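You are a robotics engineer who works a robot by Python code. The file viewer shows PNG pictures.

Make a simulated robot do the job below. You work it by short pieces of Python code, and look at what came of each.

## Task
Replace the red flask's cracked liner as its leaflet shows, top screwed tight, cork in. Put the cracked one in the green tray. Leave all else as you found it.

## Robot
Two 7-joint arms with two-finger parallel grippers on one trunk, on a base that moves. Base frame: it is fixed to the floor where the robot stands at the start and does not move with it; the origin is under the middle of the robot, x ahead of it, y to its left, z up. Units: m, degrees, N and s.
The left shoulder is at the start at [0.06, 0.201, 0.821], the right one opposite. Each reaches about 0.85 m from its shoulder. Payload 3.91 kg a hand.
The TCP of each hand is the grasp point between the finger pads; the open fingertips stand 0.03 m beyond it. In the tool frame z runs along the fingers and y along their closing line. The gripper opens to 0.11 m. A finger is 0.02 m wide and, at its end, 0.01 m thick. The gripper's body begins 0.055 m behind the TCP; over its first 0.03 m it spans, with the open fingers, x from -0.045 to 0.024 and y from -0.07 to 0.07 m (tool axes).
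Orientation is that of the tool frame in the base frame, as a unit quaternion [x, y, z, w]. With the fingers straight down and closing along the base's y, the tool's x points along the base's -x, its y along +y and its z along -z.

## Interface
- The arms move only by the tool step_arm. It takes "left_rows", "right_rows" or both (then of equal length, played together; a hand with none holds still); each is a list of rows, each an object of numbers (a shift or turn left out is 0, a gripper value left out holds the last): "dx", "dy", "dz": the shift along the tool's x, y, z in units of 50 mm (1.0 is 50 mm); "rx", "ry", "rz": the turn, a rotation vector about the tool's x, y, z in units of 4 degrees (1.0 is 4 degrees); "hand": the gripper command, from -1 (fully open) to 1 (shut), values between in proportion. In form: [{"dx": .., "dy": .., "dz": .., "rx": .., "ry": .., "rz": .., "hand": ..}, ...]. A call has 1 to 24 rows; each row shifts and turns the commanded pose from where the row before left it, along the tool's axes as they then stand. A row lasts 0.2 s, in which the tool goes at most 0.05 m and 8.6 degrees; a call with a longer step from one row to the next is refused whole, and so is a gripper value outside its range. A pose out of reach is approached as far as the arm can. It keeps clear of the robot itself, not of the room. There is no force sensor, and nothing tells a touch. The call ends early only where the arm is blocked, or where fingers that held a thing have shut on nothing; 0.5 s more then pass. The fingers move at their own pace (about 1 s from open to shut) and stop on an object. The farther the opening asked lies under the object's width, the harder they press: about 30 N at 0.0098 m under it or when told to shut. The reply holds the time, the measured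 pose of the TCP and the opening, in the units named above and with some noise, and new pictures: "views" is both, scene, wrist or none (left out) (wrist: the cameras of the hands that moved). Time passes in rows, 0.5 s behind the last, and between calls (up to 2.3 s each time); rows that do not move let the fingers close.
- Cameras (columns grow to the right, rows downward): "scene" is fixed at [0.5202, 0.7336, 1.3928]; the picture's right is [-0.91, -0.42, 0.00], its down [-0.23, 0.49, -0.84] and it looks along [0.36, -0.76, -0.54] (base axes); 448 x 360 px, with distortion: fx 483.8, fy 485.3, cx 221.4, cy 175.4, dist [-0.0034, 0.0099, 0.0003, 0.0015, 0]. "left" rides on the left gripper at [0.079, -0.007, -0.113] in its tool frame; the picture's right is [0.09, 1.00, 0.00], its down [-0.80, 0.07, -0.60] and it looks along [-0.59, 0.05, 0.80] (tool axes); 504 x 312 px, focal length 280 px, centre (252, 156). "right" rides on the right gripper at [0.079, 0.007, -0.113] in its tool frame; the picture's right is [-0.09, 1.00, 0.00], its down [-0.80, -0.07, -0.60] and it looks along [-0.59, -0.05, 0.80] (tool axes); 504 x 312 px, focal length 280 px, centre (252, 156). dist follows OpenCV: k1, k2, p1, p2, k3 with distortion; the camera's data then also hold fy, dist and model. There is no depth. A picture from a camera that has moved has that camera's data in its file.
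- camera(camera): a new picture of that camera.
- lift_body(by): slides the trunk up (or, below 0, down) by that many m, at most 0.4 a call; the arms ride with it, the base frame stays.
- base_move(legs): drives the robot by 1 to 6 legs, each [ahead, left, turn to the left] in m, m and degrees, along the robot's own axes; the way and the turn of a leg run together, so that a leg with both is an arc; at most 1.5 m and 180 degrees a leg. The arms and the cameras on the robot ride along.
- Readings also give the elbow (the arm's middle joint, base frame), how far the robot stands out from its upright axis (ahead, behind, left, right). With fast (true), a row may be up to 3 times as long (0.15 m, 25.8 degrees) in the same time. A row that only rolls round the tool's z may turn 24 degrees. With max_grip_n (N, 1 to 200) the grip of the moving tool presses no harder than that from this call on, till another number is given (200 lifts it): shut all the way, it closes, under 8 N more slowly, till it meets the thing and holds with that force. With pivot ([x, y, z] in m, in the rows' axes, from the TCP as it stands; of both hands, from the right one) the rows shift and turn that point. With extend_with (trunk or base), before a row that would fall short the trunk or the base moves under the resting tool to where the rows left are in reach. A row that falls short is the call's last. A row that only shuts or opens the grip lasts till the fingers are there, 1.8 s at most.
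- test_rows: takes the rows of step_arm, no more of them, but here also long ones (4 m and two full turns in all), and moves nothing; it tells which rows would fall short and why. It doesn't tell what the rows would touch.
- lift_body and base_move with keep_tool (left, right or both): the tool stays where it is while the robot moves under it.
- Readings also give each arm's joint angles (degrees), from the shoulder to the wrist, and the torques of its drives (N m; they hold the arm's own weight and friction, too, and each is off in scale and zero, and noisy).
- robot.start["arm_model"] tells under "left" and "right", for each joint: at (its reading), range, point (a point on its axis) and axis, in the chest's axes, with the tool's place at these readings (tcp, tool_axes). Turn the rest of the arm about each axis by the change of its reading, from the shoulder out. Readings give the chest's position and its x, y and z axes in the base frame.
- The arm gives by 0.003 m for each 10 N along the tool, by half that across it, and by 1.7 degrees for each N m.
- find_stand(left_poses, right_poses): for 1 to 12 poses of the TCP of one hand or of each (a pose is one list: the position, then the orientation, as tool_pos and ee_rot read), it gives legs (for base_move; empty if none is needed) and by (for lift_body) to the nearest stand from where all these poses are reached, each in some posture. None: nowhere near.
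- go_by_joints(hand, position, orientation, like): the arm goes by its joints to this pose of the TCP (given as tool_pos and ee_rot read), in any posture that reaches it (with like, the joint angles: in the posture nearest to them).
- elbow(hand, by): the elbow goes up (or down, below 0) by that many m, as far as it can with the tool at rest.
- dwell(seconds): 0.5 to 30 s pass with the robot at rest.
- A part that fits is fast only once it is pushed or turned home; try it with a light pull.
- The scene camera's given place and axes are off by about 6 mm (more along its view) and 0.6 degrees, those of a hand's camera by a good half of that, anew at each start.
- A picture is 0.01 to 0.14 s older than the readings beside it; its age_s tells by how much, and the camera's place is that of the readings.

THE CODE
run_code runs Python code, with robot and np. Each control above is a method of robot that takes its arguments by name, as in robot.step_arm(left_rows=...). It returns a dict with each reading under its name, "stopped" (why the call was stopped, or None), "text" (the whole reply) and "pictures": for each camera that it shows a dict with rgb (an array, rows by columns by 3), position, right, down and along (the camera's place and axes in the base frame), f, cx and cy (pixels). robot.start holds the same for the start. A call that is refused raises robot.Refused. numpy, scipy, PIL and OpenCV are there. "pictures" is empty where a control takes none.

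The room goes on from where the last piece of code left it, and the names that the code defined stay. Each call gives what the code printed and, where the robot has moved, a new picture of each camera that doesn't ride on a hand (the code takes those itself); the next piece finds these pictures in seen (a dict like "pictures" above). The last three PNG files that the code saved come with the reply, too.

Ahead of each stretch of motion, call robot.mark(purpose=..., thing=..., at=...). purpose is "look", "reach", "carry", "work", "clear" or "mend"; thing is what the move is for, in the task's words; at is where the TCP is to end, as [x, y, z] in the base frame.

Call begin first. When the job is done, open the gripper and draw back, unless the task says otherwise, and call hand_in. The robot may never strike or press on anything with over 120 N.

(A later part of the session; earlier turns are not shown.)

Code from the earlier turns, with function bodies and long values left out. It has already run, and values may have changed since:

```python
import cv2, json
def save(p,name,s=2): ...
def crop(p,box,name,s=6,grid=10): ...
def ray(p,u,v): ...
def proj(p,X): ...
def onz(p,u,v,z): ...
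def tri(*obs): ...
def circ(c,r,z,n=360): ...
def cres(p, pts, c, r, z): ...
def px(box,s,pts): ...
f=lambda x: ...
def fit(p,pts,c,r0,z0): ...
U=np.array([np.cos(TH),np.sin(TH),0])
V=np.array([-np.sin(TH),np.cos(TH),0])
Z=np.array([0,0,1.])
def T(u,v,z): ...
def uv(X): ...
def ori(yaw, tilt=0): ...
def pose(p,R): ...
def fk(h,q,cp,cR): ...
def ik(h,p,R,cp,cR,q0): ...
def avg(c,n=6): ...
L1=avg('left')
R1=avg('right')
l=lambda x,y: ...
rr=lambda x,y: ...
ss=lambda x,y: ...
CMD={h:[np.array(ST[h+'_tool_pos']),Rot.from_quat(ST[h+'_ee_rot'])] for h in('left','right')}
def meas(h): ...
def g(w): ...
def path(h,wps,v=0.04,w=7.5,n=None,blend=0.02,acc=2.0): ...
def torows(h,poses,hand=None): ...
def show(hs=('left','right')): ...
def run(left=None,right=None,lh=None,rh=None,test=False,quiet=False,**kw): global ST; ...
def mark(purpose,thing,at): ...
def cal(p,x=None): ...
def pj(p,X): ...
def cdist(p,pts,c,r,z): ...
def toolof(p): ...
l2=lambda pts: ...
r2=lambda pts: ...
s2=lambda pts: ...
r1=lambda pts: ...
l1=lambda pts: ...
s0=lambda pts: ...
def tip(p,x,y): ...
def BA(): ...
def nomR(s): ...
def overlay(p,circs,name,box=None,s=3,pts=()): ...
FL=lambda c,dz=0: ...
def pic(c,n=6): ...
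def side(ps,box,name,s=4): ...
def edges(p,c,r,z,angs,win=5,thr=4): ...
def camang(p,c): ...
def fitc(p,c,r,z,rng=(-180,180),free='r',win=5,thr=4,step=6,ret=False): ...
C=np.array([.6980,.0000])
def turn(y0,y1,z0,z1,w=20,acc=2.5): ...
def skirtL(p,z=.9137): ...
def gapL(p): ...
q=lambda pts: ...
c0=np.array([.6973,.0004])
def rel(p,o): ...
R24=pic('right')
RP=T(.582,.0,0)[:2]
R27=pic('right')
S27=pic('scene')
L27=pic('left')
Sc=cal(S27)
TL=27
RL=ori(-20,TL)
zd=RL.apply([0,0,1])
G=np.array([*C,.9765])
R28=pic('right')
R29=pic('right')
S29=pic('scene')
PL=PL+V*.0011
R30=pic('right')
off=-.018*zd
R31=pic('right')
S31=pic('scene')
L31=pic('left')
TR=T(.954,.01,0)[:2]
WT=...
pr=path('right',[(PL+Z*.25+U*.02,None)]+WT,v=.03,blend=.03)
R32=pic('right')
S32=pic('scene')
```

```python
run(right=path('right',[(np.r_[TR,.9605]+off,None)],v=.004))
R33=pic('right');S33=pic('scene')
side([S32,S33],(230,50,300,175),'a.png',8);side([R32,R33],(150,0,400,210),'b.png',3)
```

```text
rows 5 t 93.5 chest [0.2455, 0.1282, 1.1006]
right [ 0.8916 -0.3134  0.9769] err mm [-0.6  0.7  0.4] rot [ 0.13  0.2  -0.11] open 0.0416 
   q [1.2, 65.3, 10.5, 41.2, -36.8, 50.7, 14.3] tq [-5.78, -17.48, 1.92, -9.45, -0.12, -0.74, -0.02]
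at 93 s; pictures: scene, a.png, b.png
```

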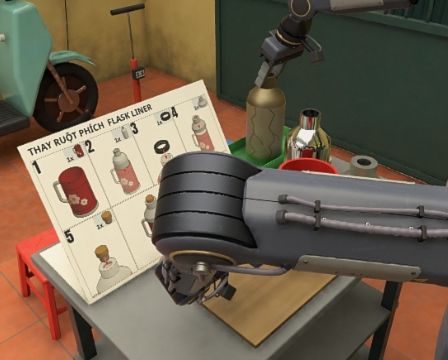

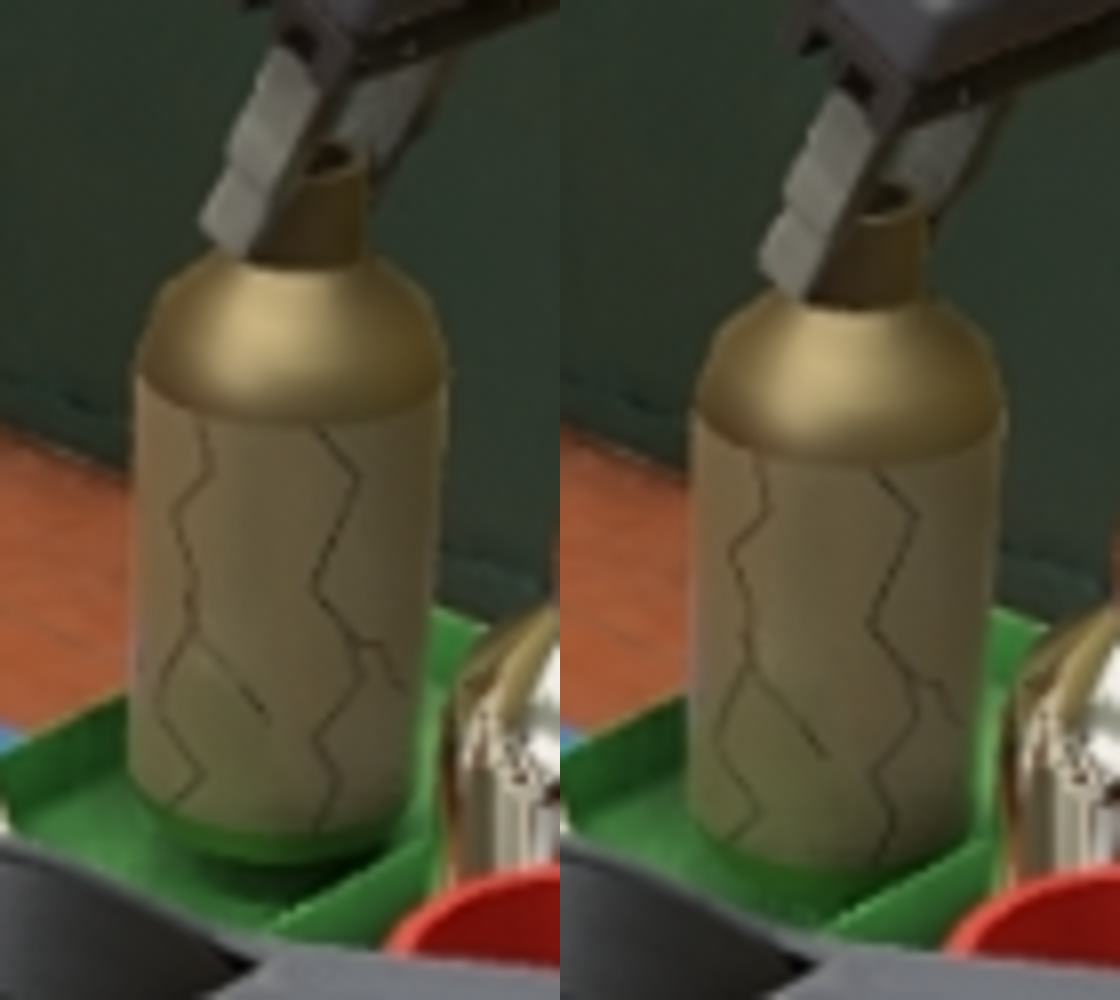

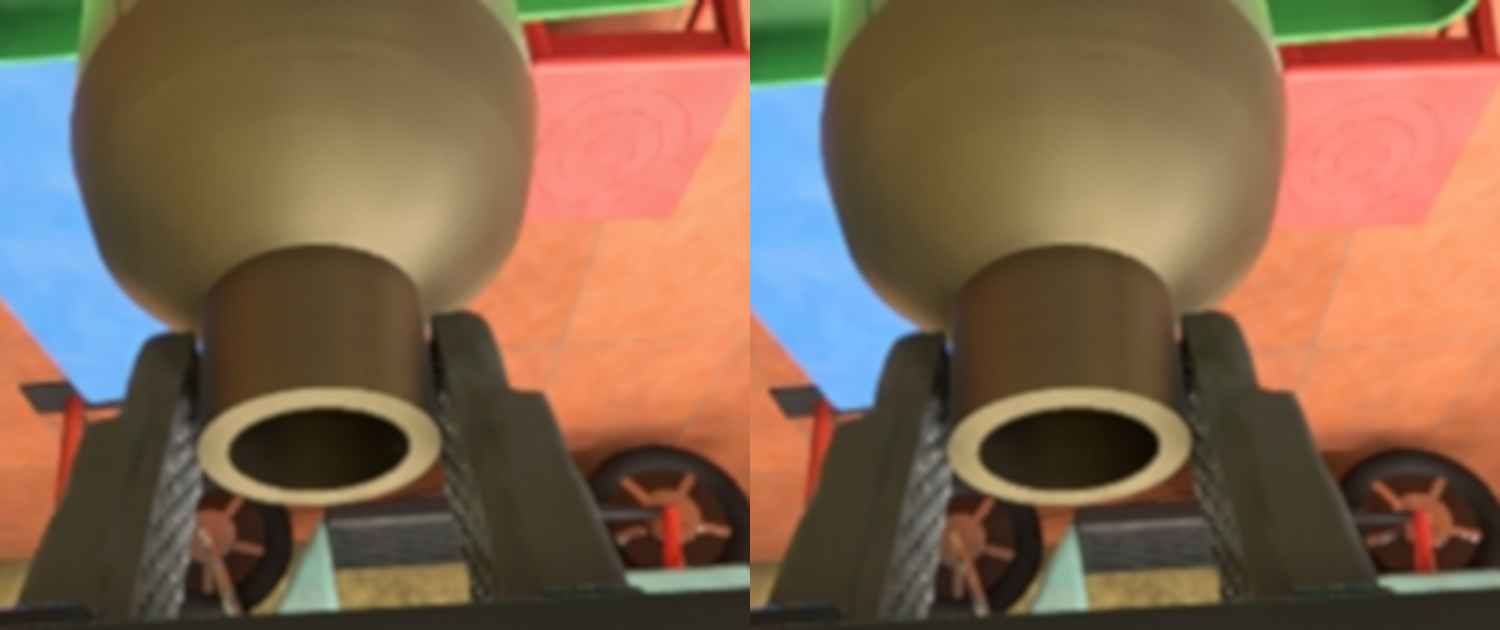

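```python
run(right=[(np.r_[TR,.9595]+off,RL),(np.r_[TR,.9585]+off,RL)])
R34=pic('right');S34=pic('scene')
def shift(a,b,box):
    f=lambda p:cv2.cvtColor(p['rgb'],cv2.COLOR_RGB2GRAY)[box[1]:box[3],box[0]:box[2]].astype(np.float32)
    return cv2.findTransformECC(f(a),f(b),np.eye(2,3,dtype=np.float32),cv2.MOTION_TRANSLATION,(3,100,1e-6),None,3)[1][:,2]
print(shift(S33,S34,(248,85,280,150)),shift(R33,R34,(220,120,295,165)))
```

```text
rows 2 t 94.2 chest [0.2454, 0.1283, 1.1006]
right [ 0.8919 -0.3138  0.9758] err mm [-0.3  0.3  1.3] rot [ 0.11  0.09 -0.11] open 0.0416 
   q [1.3, 65.2, 10.4, 41.6, -36.8, 50.3, 14.4] tq [-5.2, -17.57, 2.07, -9.03, -0.1, -0.73, -0.08]
[0.0656 0.4073] [0.0116 0.0025]
at 94 s; pictures: scene
```

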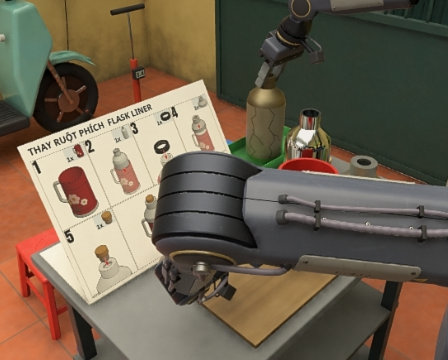

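```python
run(right=[(np.r_[TR,.957]+off,RL)])
R35=pic('right');S35=pic('scene')
print(shift(S34,S35,(248,85,280,150)),shift(R34,R35,(220,120,295,165)))
```

```text
rows 1 t 94.5 chest [0.2453, 0.1284, 1.1007]
right [ 0.8923 -0.3141  0.9758] err mm [ 0.1 -0.   2.8] rot [ 0.24  0.18 -0.09] open 0.0416 
   q [1.3, 65.4, 10.5, 41.1, -36.8, 50.7, 14.2] tq [-5.2, -16.31, 1.16, -7.51, -0.3, -0.7, 0.08]
[-0.0488 -0.0592] [ 0.0024 -0.0025]
at 95 s; pictures: scene
```

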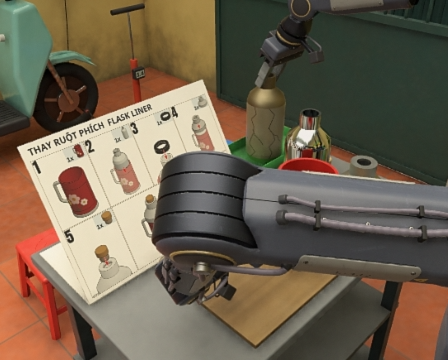

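```python
SP=np.array([.7394,-.1422])
mark('clear','cracked liner',CMD['right'][0]-zd*.05)
run(right=[(*CMD['right'],g(.07))],quiet=True)
mark('reach','new liner',[*SP,.980])
p0=CMD['right'][0]
pr=path('right',[(p0-zd*.055,None,.02),(T(.80,.09,1.05),ori(-20,6)),([*SP,1.04],ori(-20)),([*SP,.980],None,.018)],blend=.02)
run(right=pr)
R36=pic('right');S36=pic('scene')
overlay(R36,[(SP,.021,.9757),(SP,.016,.9757)],'a.png',(140,0,420,220),5)
print(rel(R36,fitc(R36,SP,.021,.9757,free='z',win=7)),rel(R36,fitc(R36,SP,.016,.9757,free='z',win=5)))
```

```text
rows 14 t 98.6 chest [0.2455, 0.1276, 1.1005]
right [ 0.7381 -0.1431  0.9799] err mm [-1.3 -0.9 -0.1] rot [-0.11  0.02  0.08] open 0.0698 
   q [-8.9, 50.1, 11.1, 74.7, -31.0, 65.2, 32.2] tq [-4.23, -13.26, 2.5, -6.53, -0.07, -0.06, 0.08]
r 0.021 tool-rel [-11.6  -1.8  17.5] cmd-frame [ 0.7497 -0.1479  0.9625] n 48 res 0.65 r 0.016 tool-rel [-0.8  1.5  4.6] cmd-frame [ 0.7407 -0.141   0.9754] n 58 res 0.33
at 99 s; pictures: scene, a.png
```

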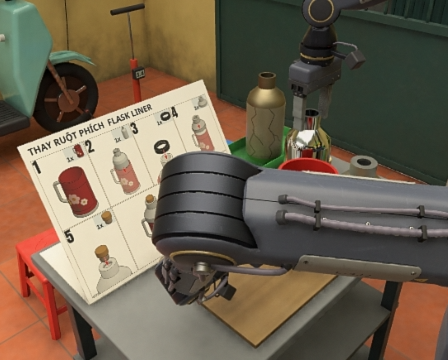

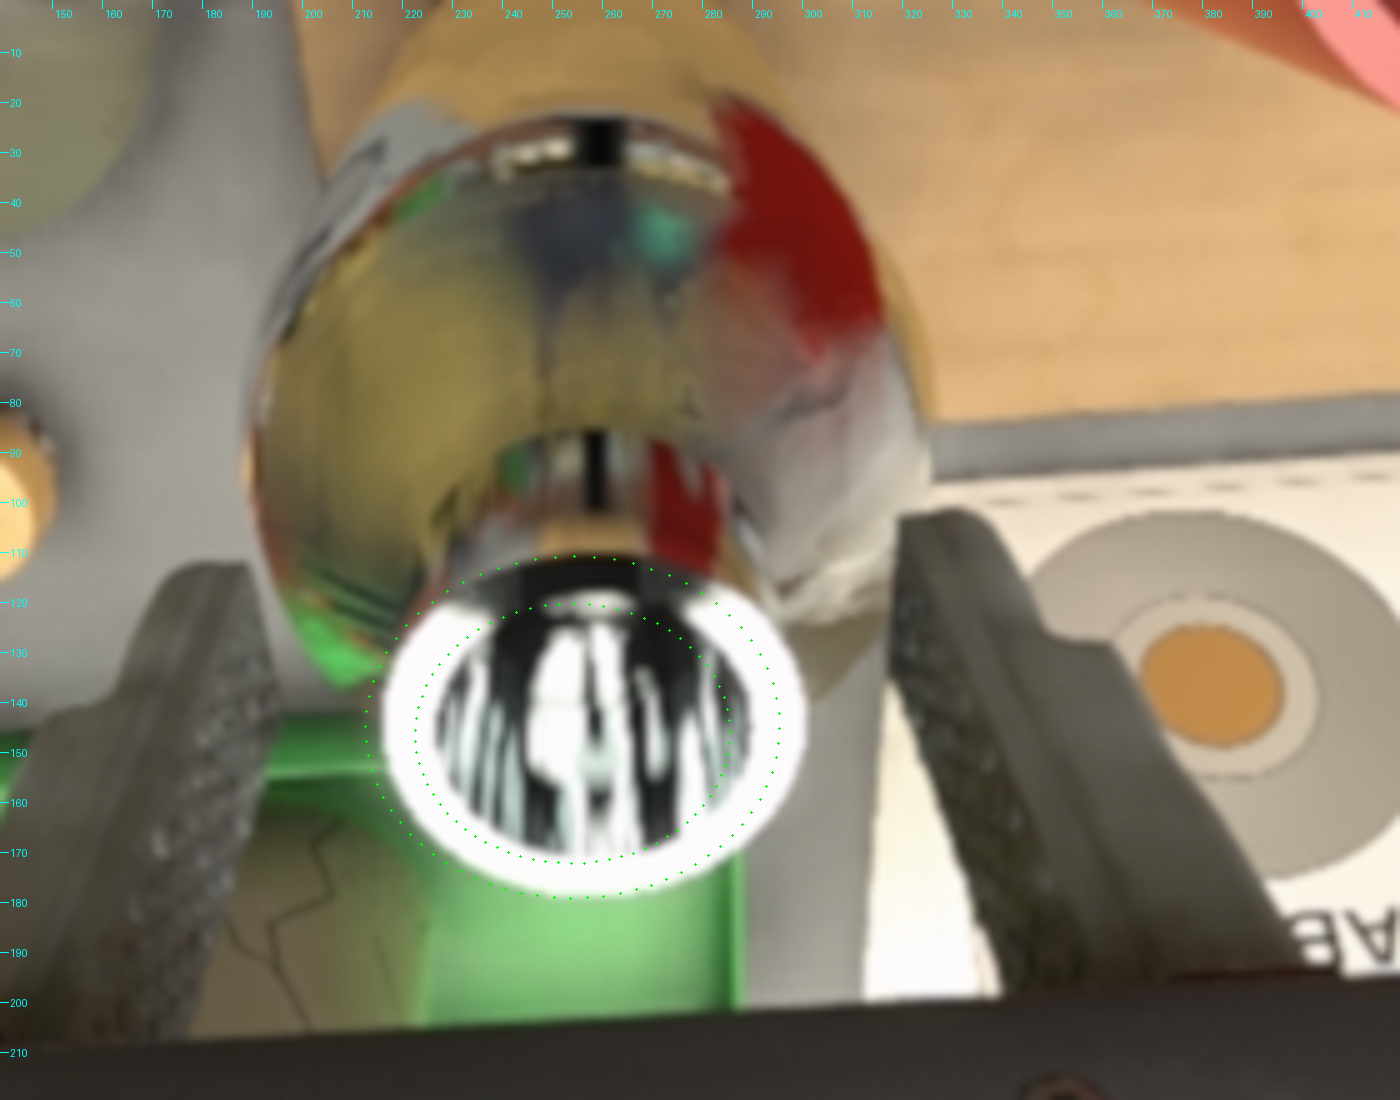

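```python
SP=SP+U[:2]*.0007+V[:2]*.0015
p0=np.r_[SP,.980];R_=ori(-20)
run(right=[(p0,R_),(p0,R_,1.0)],max_grip_n=20)
R37=pic('right')
mark('carry','new liner',[*C,.992])
pr=path('right',[([*SP,1.0],None,.012),([*SP,1.195],None),([*C,1.195],None,.025),([*C,1.168],None,.01)],v=.035,blend=.022)
run(right=pr,test=True);run(right=pr)
R38=pic('right');S38=pic('scene');L38=pic('left')
zb=1.168-.0046-.225
overlay(S38,[(C,.046,zb+.012),(C,.0486,.93),(C,.054,.93),(C,.021,zb+.225)],'a.png',(255,20,375,190),6)
overlay(R38,[(C,.046,zb+.012),(C,.0486,.93),(C,.054,.93),(C,.021,zb+.225)],'b.png',(140,0,420,220),5)
overlay(L38,[(C+[0,.0025],.046,zb+.012-.0035),(C+[0,.0025],.054,.93-.0035)],'c.png',(150,60,350,200),6)
for p,c in((R37,SP),(R38,C)): print(rel(p,fitc(p,c,.0213,p['tool'][0][2]-.0046,(75,285),free='z',win=3)))
```

```text
rows 2 t 100.7 chest [0.2455, 0.1276, 1.1005]
right [ 0.7398 -0.1411  0.98  ] err mm [-0.8 -0.1  0. ] rot [ 0.    0.   -0.04] open 0.0416 
   q [-8.9, 50.3, 11.2, 74.5, -30.8, 65.2, 32.2] tq [-4.33, -14.07, 2.26, -7.08, -0.1, -0.11, 0.03]
18 every row is in reach
rows 18 t 104.6 chest [0.2451, 0.129, 1.0984]
right [ 0.6987 -0.0006  1.169 ] err mm [ 0.7 -0.6  1. ] rot [-0.11  0.02 -0.04] open 0.0415 
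   q [-28.6, 40.2, 16.1, 65.8, -25.0, 89.3, 45.9] tq [-4.13, -11.77, 2.28, -9.02, 0.0, -0.13, 0.06]
r 0.0213 tool-rel [-0.1  0.1  3.5] cmd-frame [ 0.7408 -0.1409  0.9765] n 36 res 0.16
r 0.0213 tool-rel [0.1 0.1 3.2] cmd-frame [0.6979 0.0002 1.1648] n 36 res 0.21
at 105 s; pictures: scene, a.png, b.png, c.png
```

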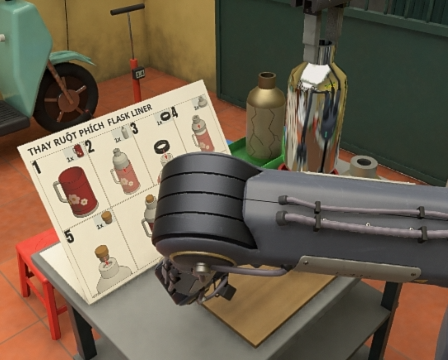

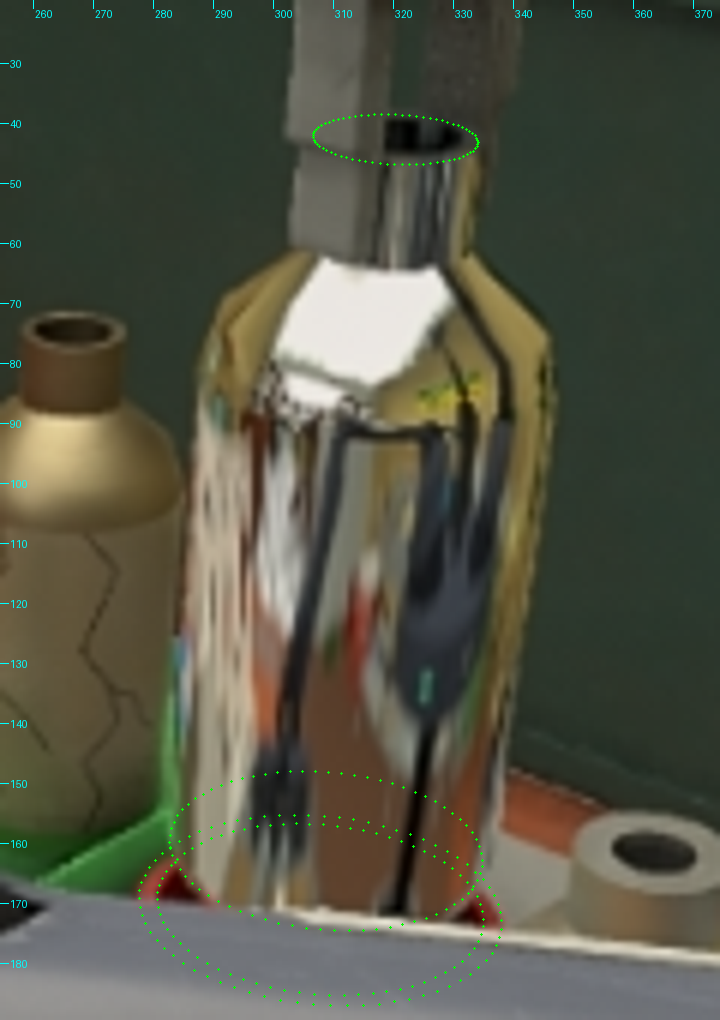

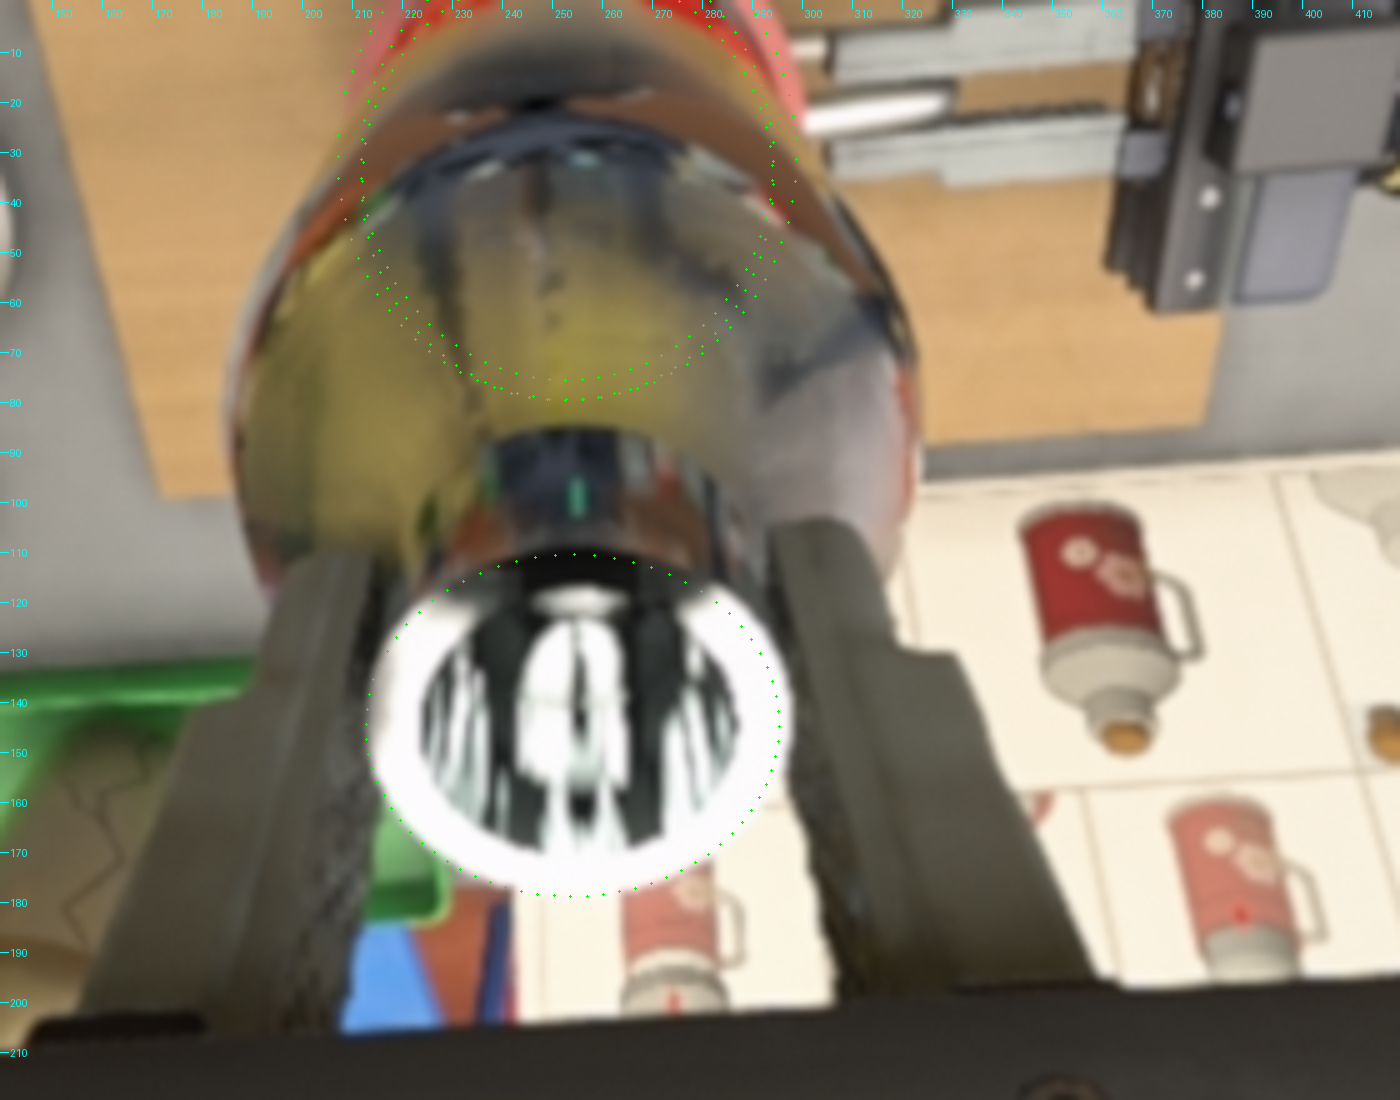

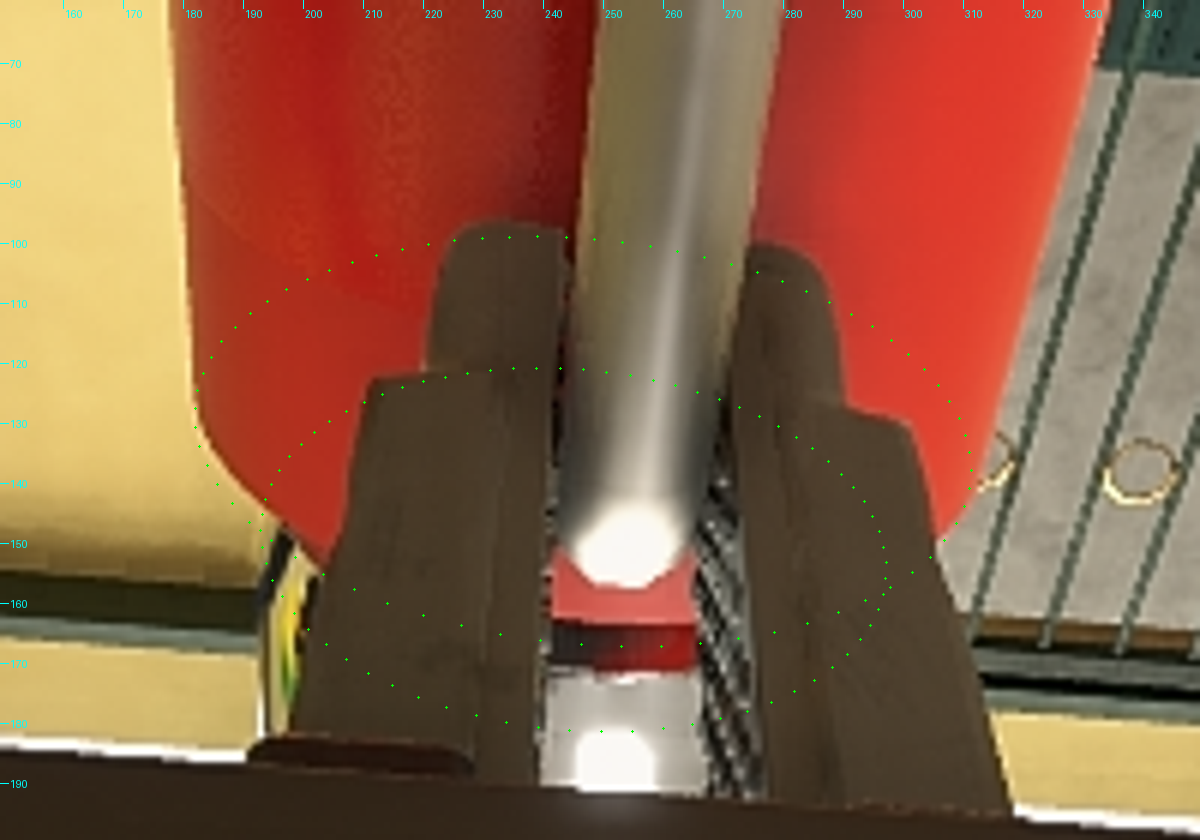

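```python
C1=C+U[:2]*.001
run(right=path('right',[([*C1,1.162],None),([*C1,1.135],None)],v=.006,blend=0))
R39=pic('right');S39=pic('scene');L39=pic('left');show(['left'])
print(shift(R38,R39,(215,150,295,182)))
side([S38,S39],(265,120,355,185),'a.png',8);side([R38,R39],(150,0,400,210),'b.png',3);side([L38,L39],(160,100,330,195),'c.png',4)
```

```text
rows 8 t 106.5 chest [0.2451, 0.1291, 1.0984]
right [ 0.6981 -0.0016  1.1349] err mm [-0.8 -1.3 -0.1] rot [ 0.09 -0.13 -0.04] open 0.0415 
   q [-27.4, 40.6, 15.5, 71.3, -25.3, 83.5, 46.6] tq [-3.57, -11.73, 2.09, -9.38, -0.06, 0.27, 0.02]
left [0.7309 0.0912 0.8813] err mm [-0.5 -0.2  1.3] rot [0.02 0.11 0.19] open 0.0117 
   q [38.5, 71.2, 18.7, 84.0, 43.0, 73.0, -147.5] tq [-4.64, -17.13, 3.62, 0.01, 0.39, 0.51, 0.12]
[0.1746 0.1304]
at 107 s; pictures: scene, a.png, b.png, c.png
```

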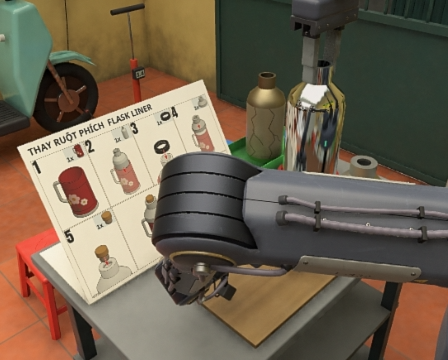

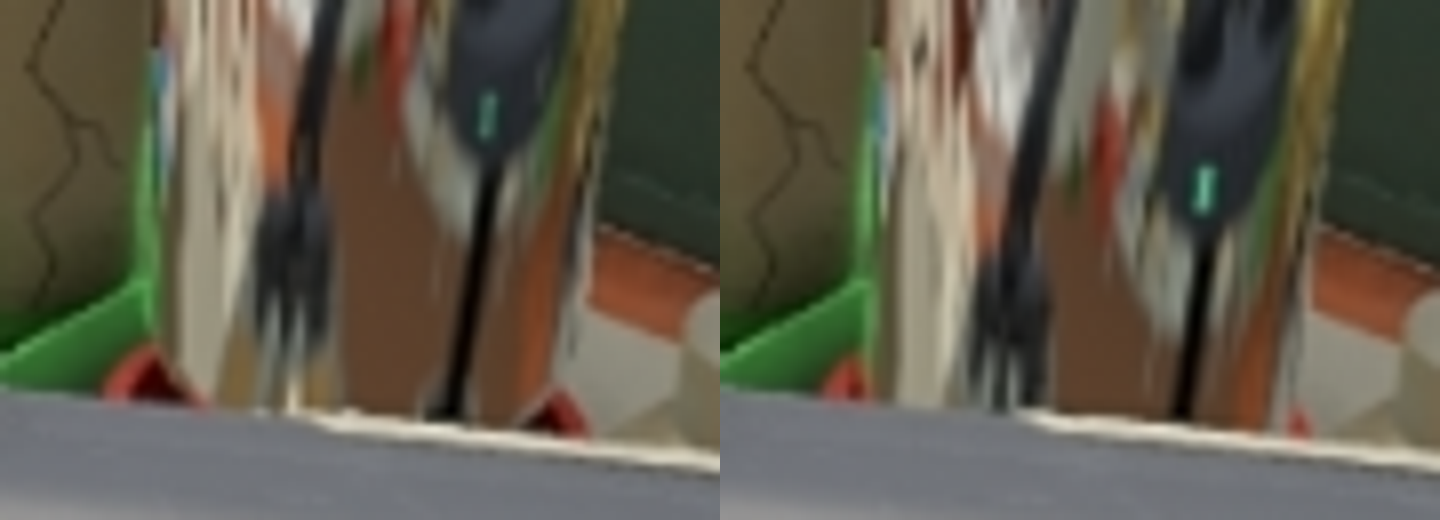

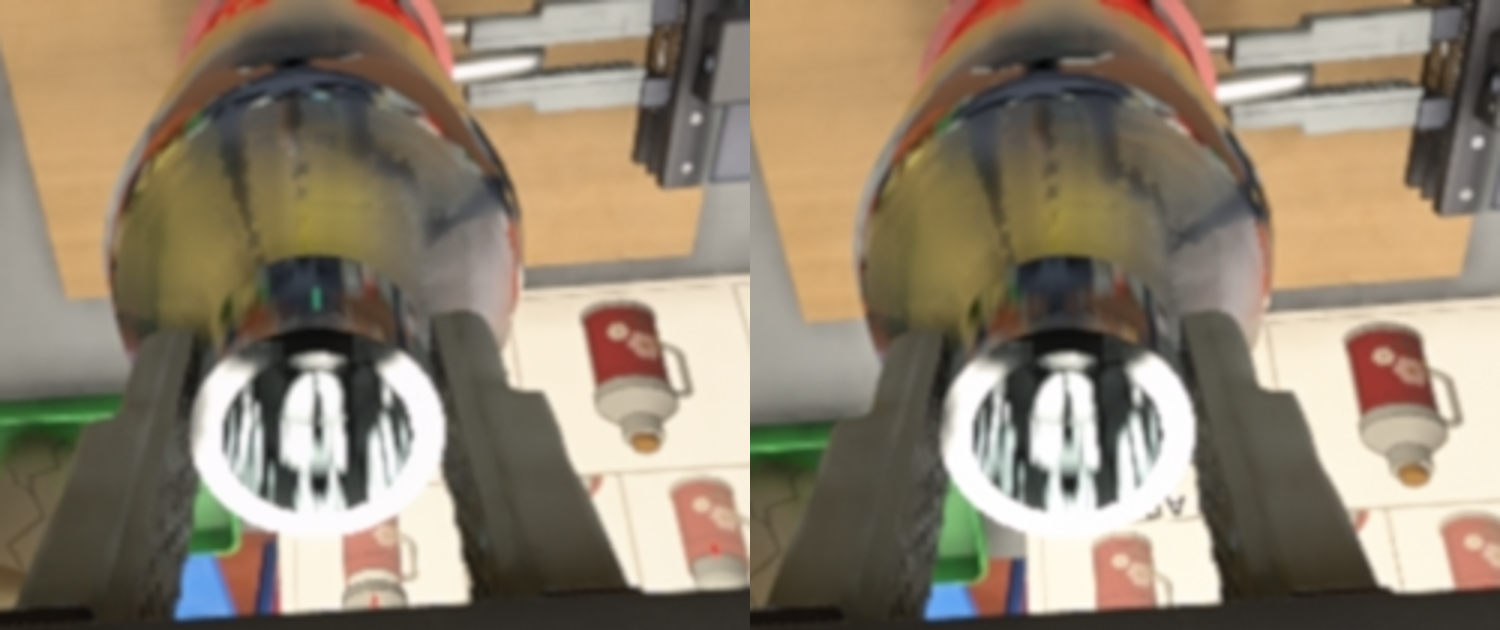

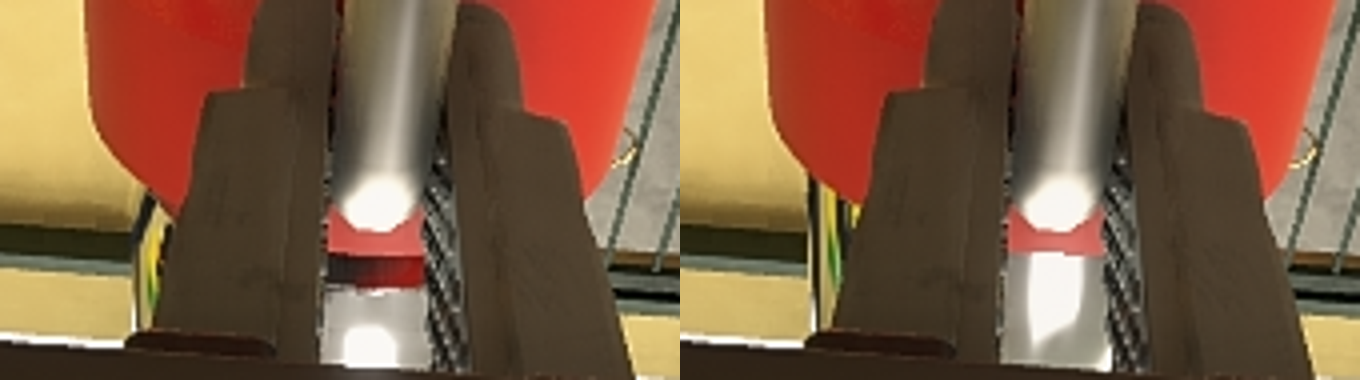

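```python
run(right=path('right',[([*C,1.11],None,.015),([*C,1.012],None,.02),([*C,.9905],None,.004)],blend=0))
R40=pic('right');S40=pic('scene');L40=pic('left');show(['left'])
print(shift(R39,R40,(215,150,295,182)))
print('mouth',rel(R40,fitc(R40,C,.0213,.987,(75,285),free='z',win=3)))
print('rim',rel(R40,fitc(R40,C,.0541,.93,[(-115,-50),(50,115)],'z',4)))
print('rim R24',rel(R24,fitc(R24,C,.0541,.93,[(-115,-50),(50,115)],'z',4)))
side([S27,S40],(275,120,345,185),'a.png',10);overlay(R40,[(C,.0486,.93),(C,.054,.93),(C,.021,.9875)],'b.png',(140,0,420,220),5);side([L27,L40],(220,140,290,195),'c.png',10)
```

```text
rows 14 t 109.5 chest [0.246, 0.13, 1.101]
right [0.6975 0.0006 0.9915] err mm [-0.5  0.6  1. ] rot [-0.11  0.02 -0.04] open 0.0415 
   q [-23.4, 49.0, 12.9, 84.7, -30.2, 62.2, 50.9] tq [-3.38, -11.37, 2.31, -6.9, 0.05, -0.1, -0.04]
left [0.7309 0.0912 0.8812] err mm [-0.5 -0.2  1.2] rot [0.02 0.11 0.19] open 0.0117 
   q [38.5, 71.3, 18.7, 83.9, 43.0, 73.0, -147.5] tq [-5.17, -16.38, 3.83, -0.09, 0.34, 0.67, 0.06]
[-0.0731 -0.0519]
mouth r 0.0213 tool-rel [0.1 0.1 3.2] cmd-frame [0.6979 0.0001 0.9873] n 34 res 0.19
rim r 0.0541 tool-rel [ 0.7  1.5 62.5] cmd-frame [0.6979 0.0017 0.928 ] n 22 res 0.12
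rim R24 r 0.0541 tool-rel [ 1.4  0.5 80. ] cmd-frame [0.6969 0.0009 0.93  ] n 20 res 0.11
at 110 s; pictures: scene, a.png, b.png, c.png
```

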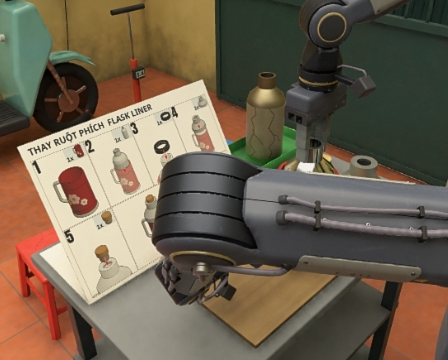

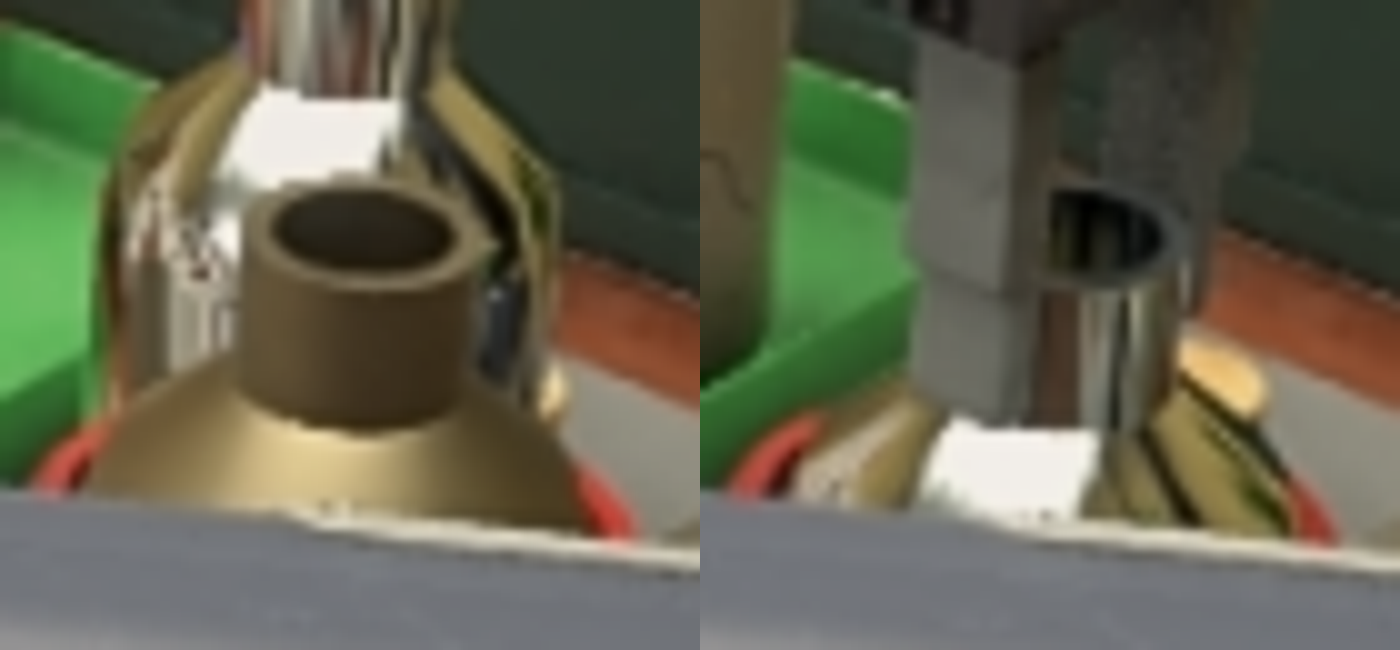

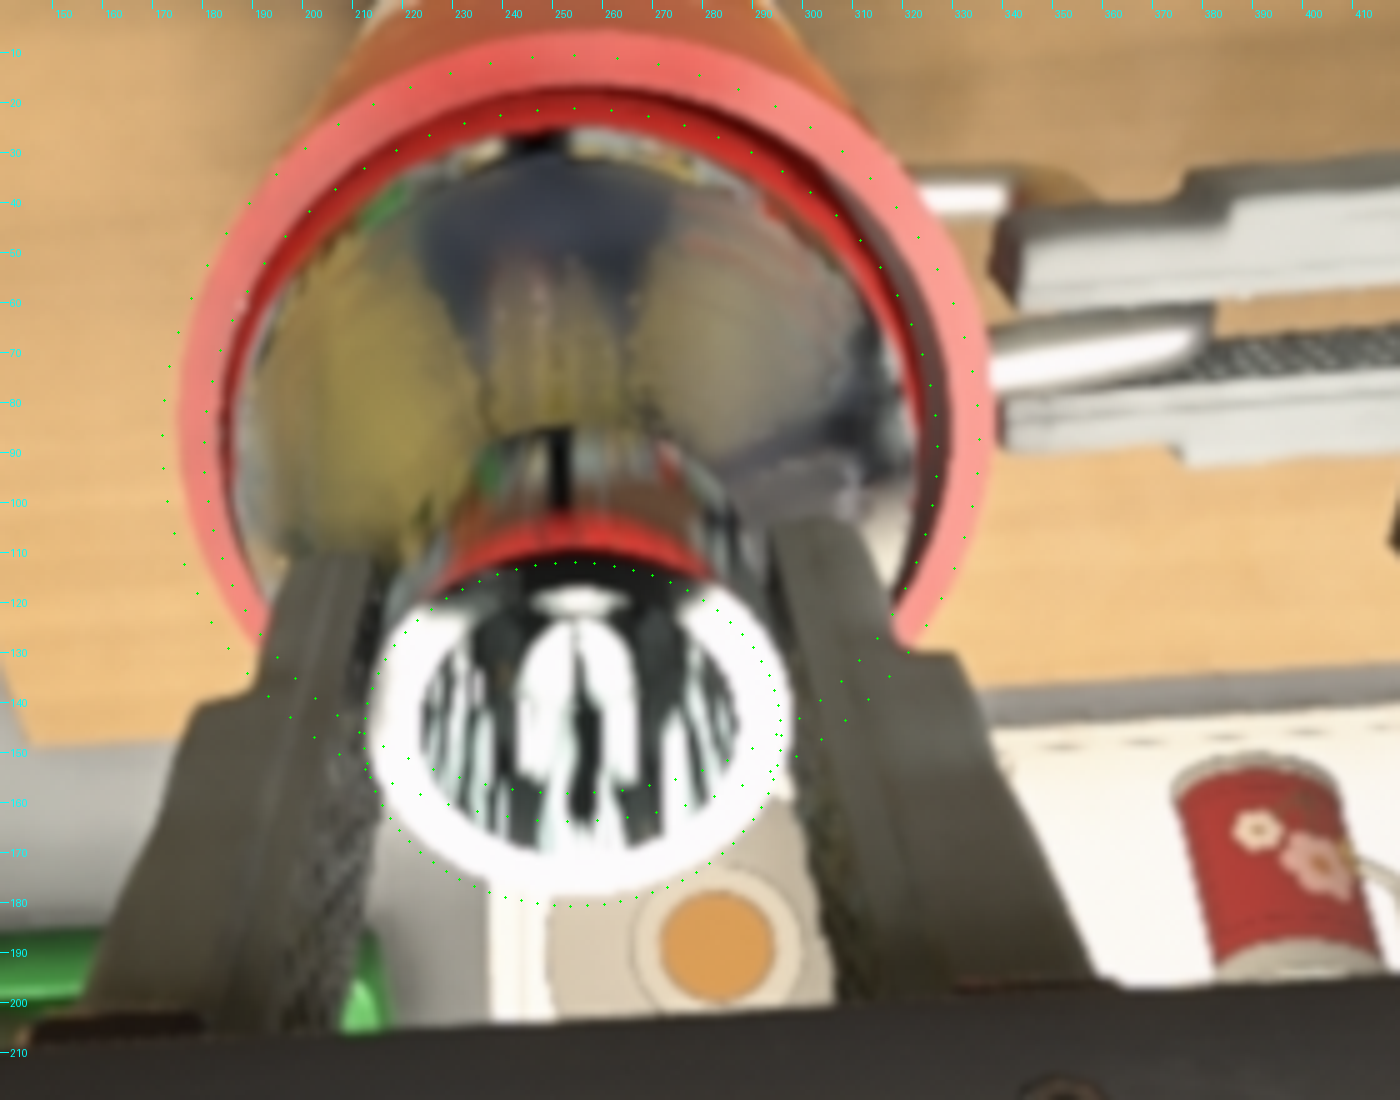

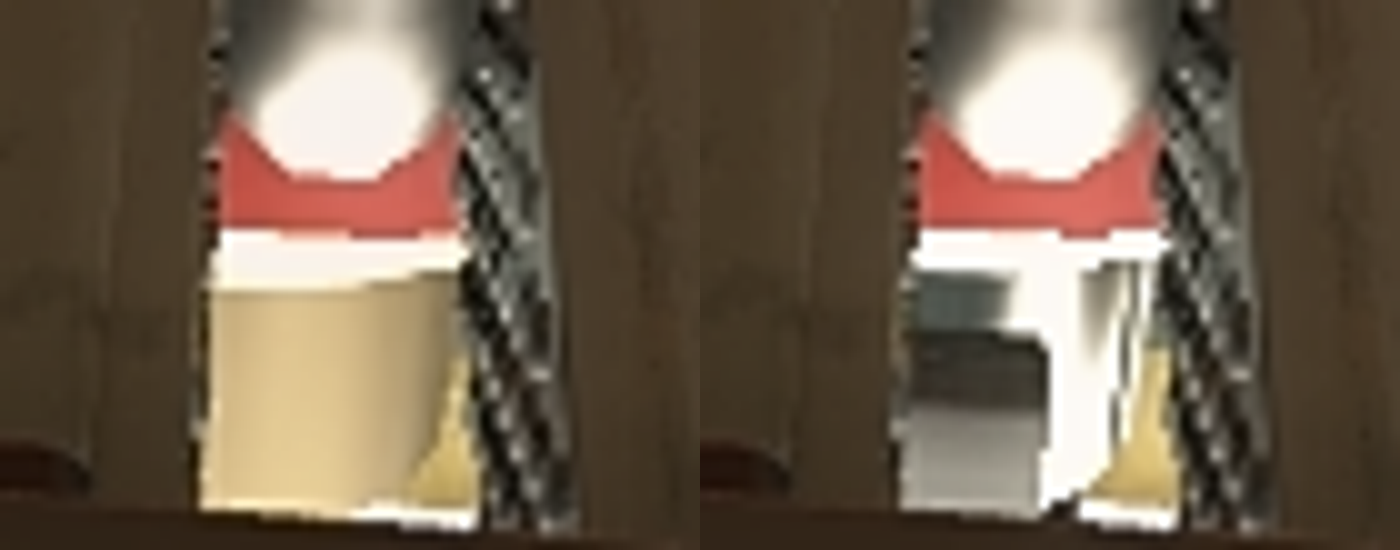

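```python
C2=C+V[:2]*.0013
mark('work','new liner',[*C2,.988])
run(right=[(np.r_[C2,.9905],R_),(np.r_[C2,.989],R_),(np.r_[C2,.988],R_)])
R41=pic('right');S41=pic('scene')
print('mouth',rel(R41,fitc(R41,C2,.0213,.985,(75,285),free='z',win=3)))
print('rim',rel(R41,fitc(R41,C2,.0541,.926,[(-115,-50),(50,115)],'z',4)))
run(right=[(np.r_[C2,.990],R_),(np.r_[C2,.990],R_,g(.068))])
R42=pic('right');S42=pic('scene')
print('mouth',rel(R42,fitc(R42,C2,.0213,.987,(75,285),free='z',win=3)))
print('rim',rel(R42,fitc(R42,C2,.0541,.928,[(-115,-50),(50,115)],'z',4)))
side([R41,R42],(150,0,400,210),'b.png',3)
print('ring',rel(R28,fitc(R28,RP,.0256,.755,[(-40,40),(115,245)],'z',3)),rel(R27,fitc(R27,RP,.0256,.755,[(-40,40),(115,245)],'z',3)))
```

```text
rows 3 t 110.3 chest [0.2456, 0.13, 1.1011]
right [ 0.6971 -0.0001  0.9923] err mm [-1.3 -1.3  4.3] rot [-0.11  0.02 -0.04] open 0.0415 
   q [-23.5, 49.2, 12.9, 84.4, -30.2, 62.3, 50.9] tq [-3.07, -8.81, 1.74, -5.16, -0.02, -0.72, 0.04]
mouth r 0.0213 tool-rel [0.  0.1 3.2] cmd-frame [0.6985 0.0013 0.9848] n 33 res 0.21
rim r 0.0541 tool-rel [ 0.7  0.9 62.6] cmd-frame [0.6981 0.0023 0.9254] n 22 res 0.12
rows 2 t 111.2 chest [0.246, 0.1301, 1.1008]
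right [0.6986 0.0005 0.9898] err mm [ 0.2 -0.7 -0.2] rot [-0.09  0.13 -0.04] open 0.0678 
   q [-23.5, 49.4, 12.8, 84.5, -30.3, 62.1, 51.0] tq [-3.91, -12.51, 2.51, -6.64, -0.02, -0.1, 0.04]
mouth r 0.0213 tool-rel [ 0.9 -0.4 -0.1] cmd-frame [0.6974 0.0012 0.9901] n 31 res 0.1
rim r 0.0541 tool-rel [ 1.   0.7 59.7] cmd-frame [0.6977 0.0023 0.9303] n 19 res 0.16
ring r 0.0256 tool-rel [ 0.2 -0.1 21.3] cmd-frame [ 0.5467 -0.1991  0.7537] n 36 res 0.11 r 0.0256 tool-rel [-0.  -0.  19.1] cmd-frame [ 0.5469 -0.1991  0.7559] n 36 res 0.09
at 111 s; pictures: scene, b.png
```

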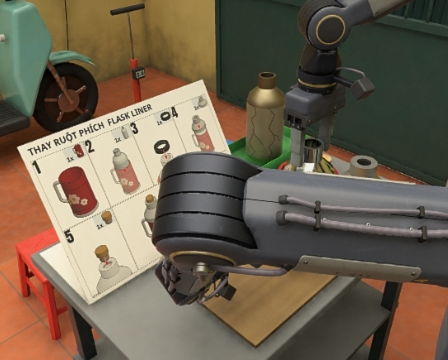

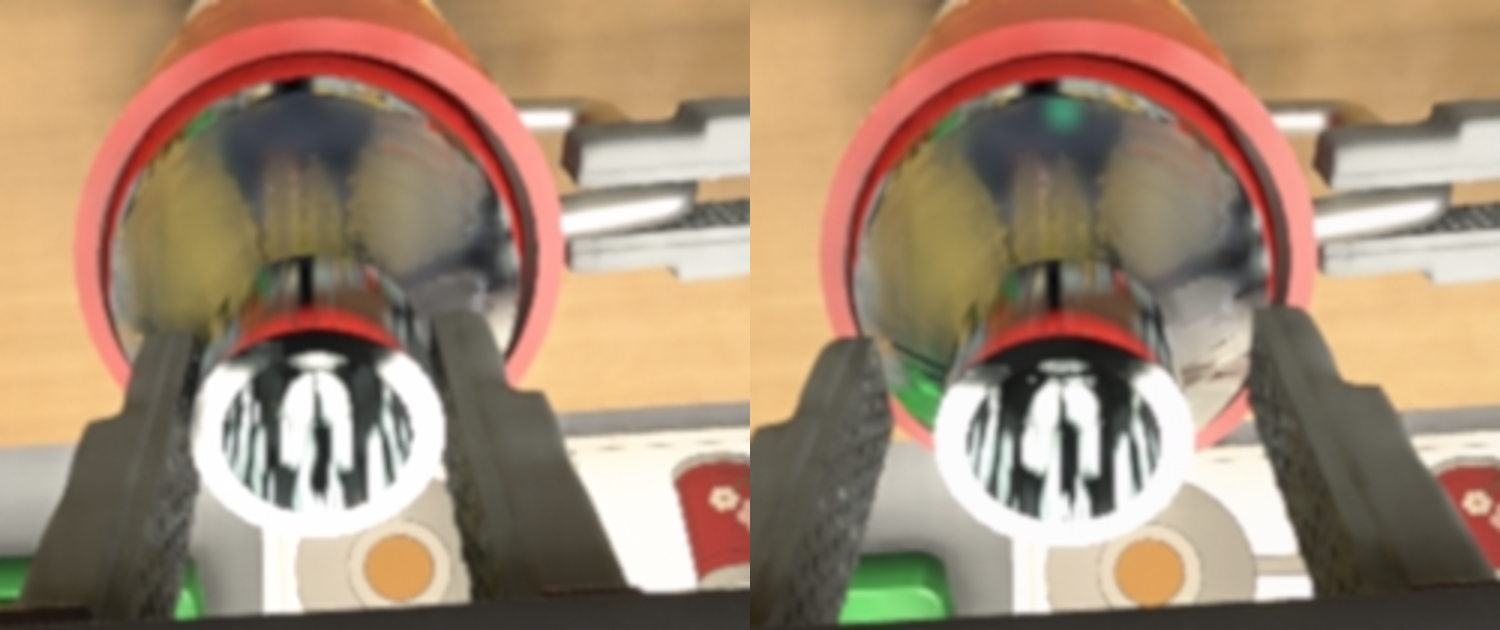

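```python
mark('reach','rubber ring',[*RP,.774])
pr=path('right',[([*C2,1.045],None,.025),(T(.59,.04,1.01),None),([*RP,.92],None),([*RP,.80],None),([*RP,.774],None,.013)],blend=.022)
run(right=pr)
R43=pic('right');S43=pic('scene');L43=pic('left')
print('ring',rel(R43,fitc(R43,RP,.0256,.754,[(-40,40),(115,245)],'z',4)))
print(fitc(S27,C,.016,.988,win=2.5),fitc(S43,C,.016,.988,win=2.5))
side([R28,R43],(150,0,400,210),'b.png',3);side([S27,S43],(275,120,345,185),'a.png',10)
```

```text
rows 17 t 114.9 chest [0.2458, 0.1296, 1.1008]
right [ 0.5454 -0.1985  0.7724] err mm [-1.5  0.6 -1.6] rot [ 0.09 -0.13  0.19] open 0.0678 
   q [-1.5, 55.8, -11.1, 113.8, -50.0, 13.9, 44.4] tq [-3.76, -11.43, 0.8, -1.42, -0.05, -0.14, 0.02]
ring r 0.0256 tool-rel [-1.1 -0.1 19.4] cmd-frame [ 0.5479 -0.1995  0.7546] n 36 res 0.09
(array([0.6978, 0.0003]), np.float64(0.0162), 0.988, 58, 0.18) (array([0.6961, 0.0017]), np.float64(0.016), 0.988, 61, 0.1)
at 115 s; pictures: scene, b.png, a.png
```

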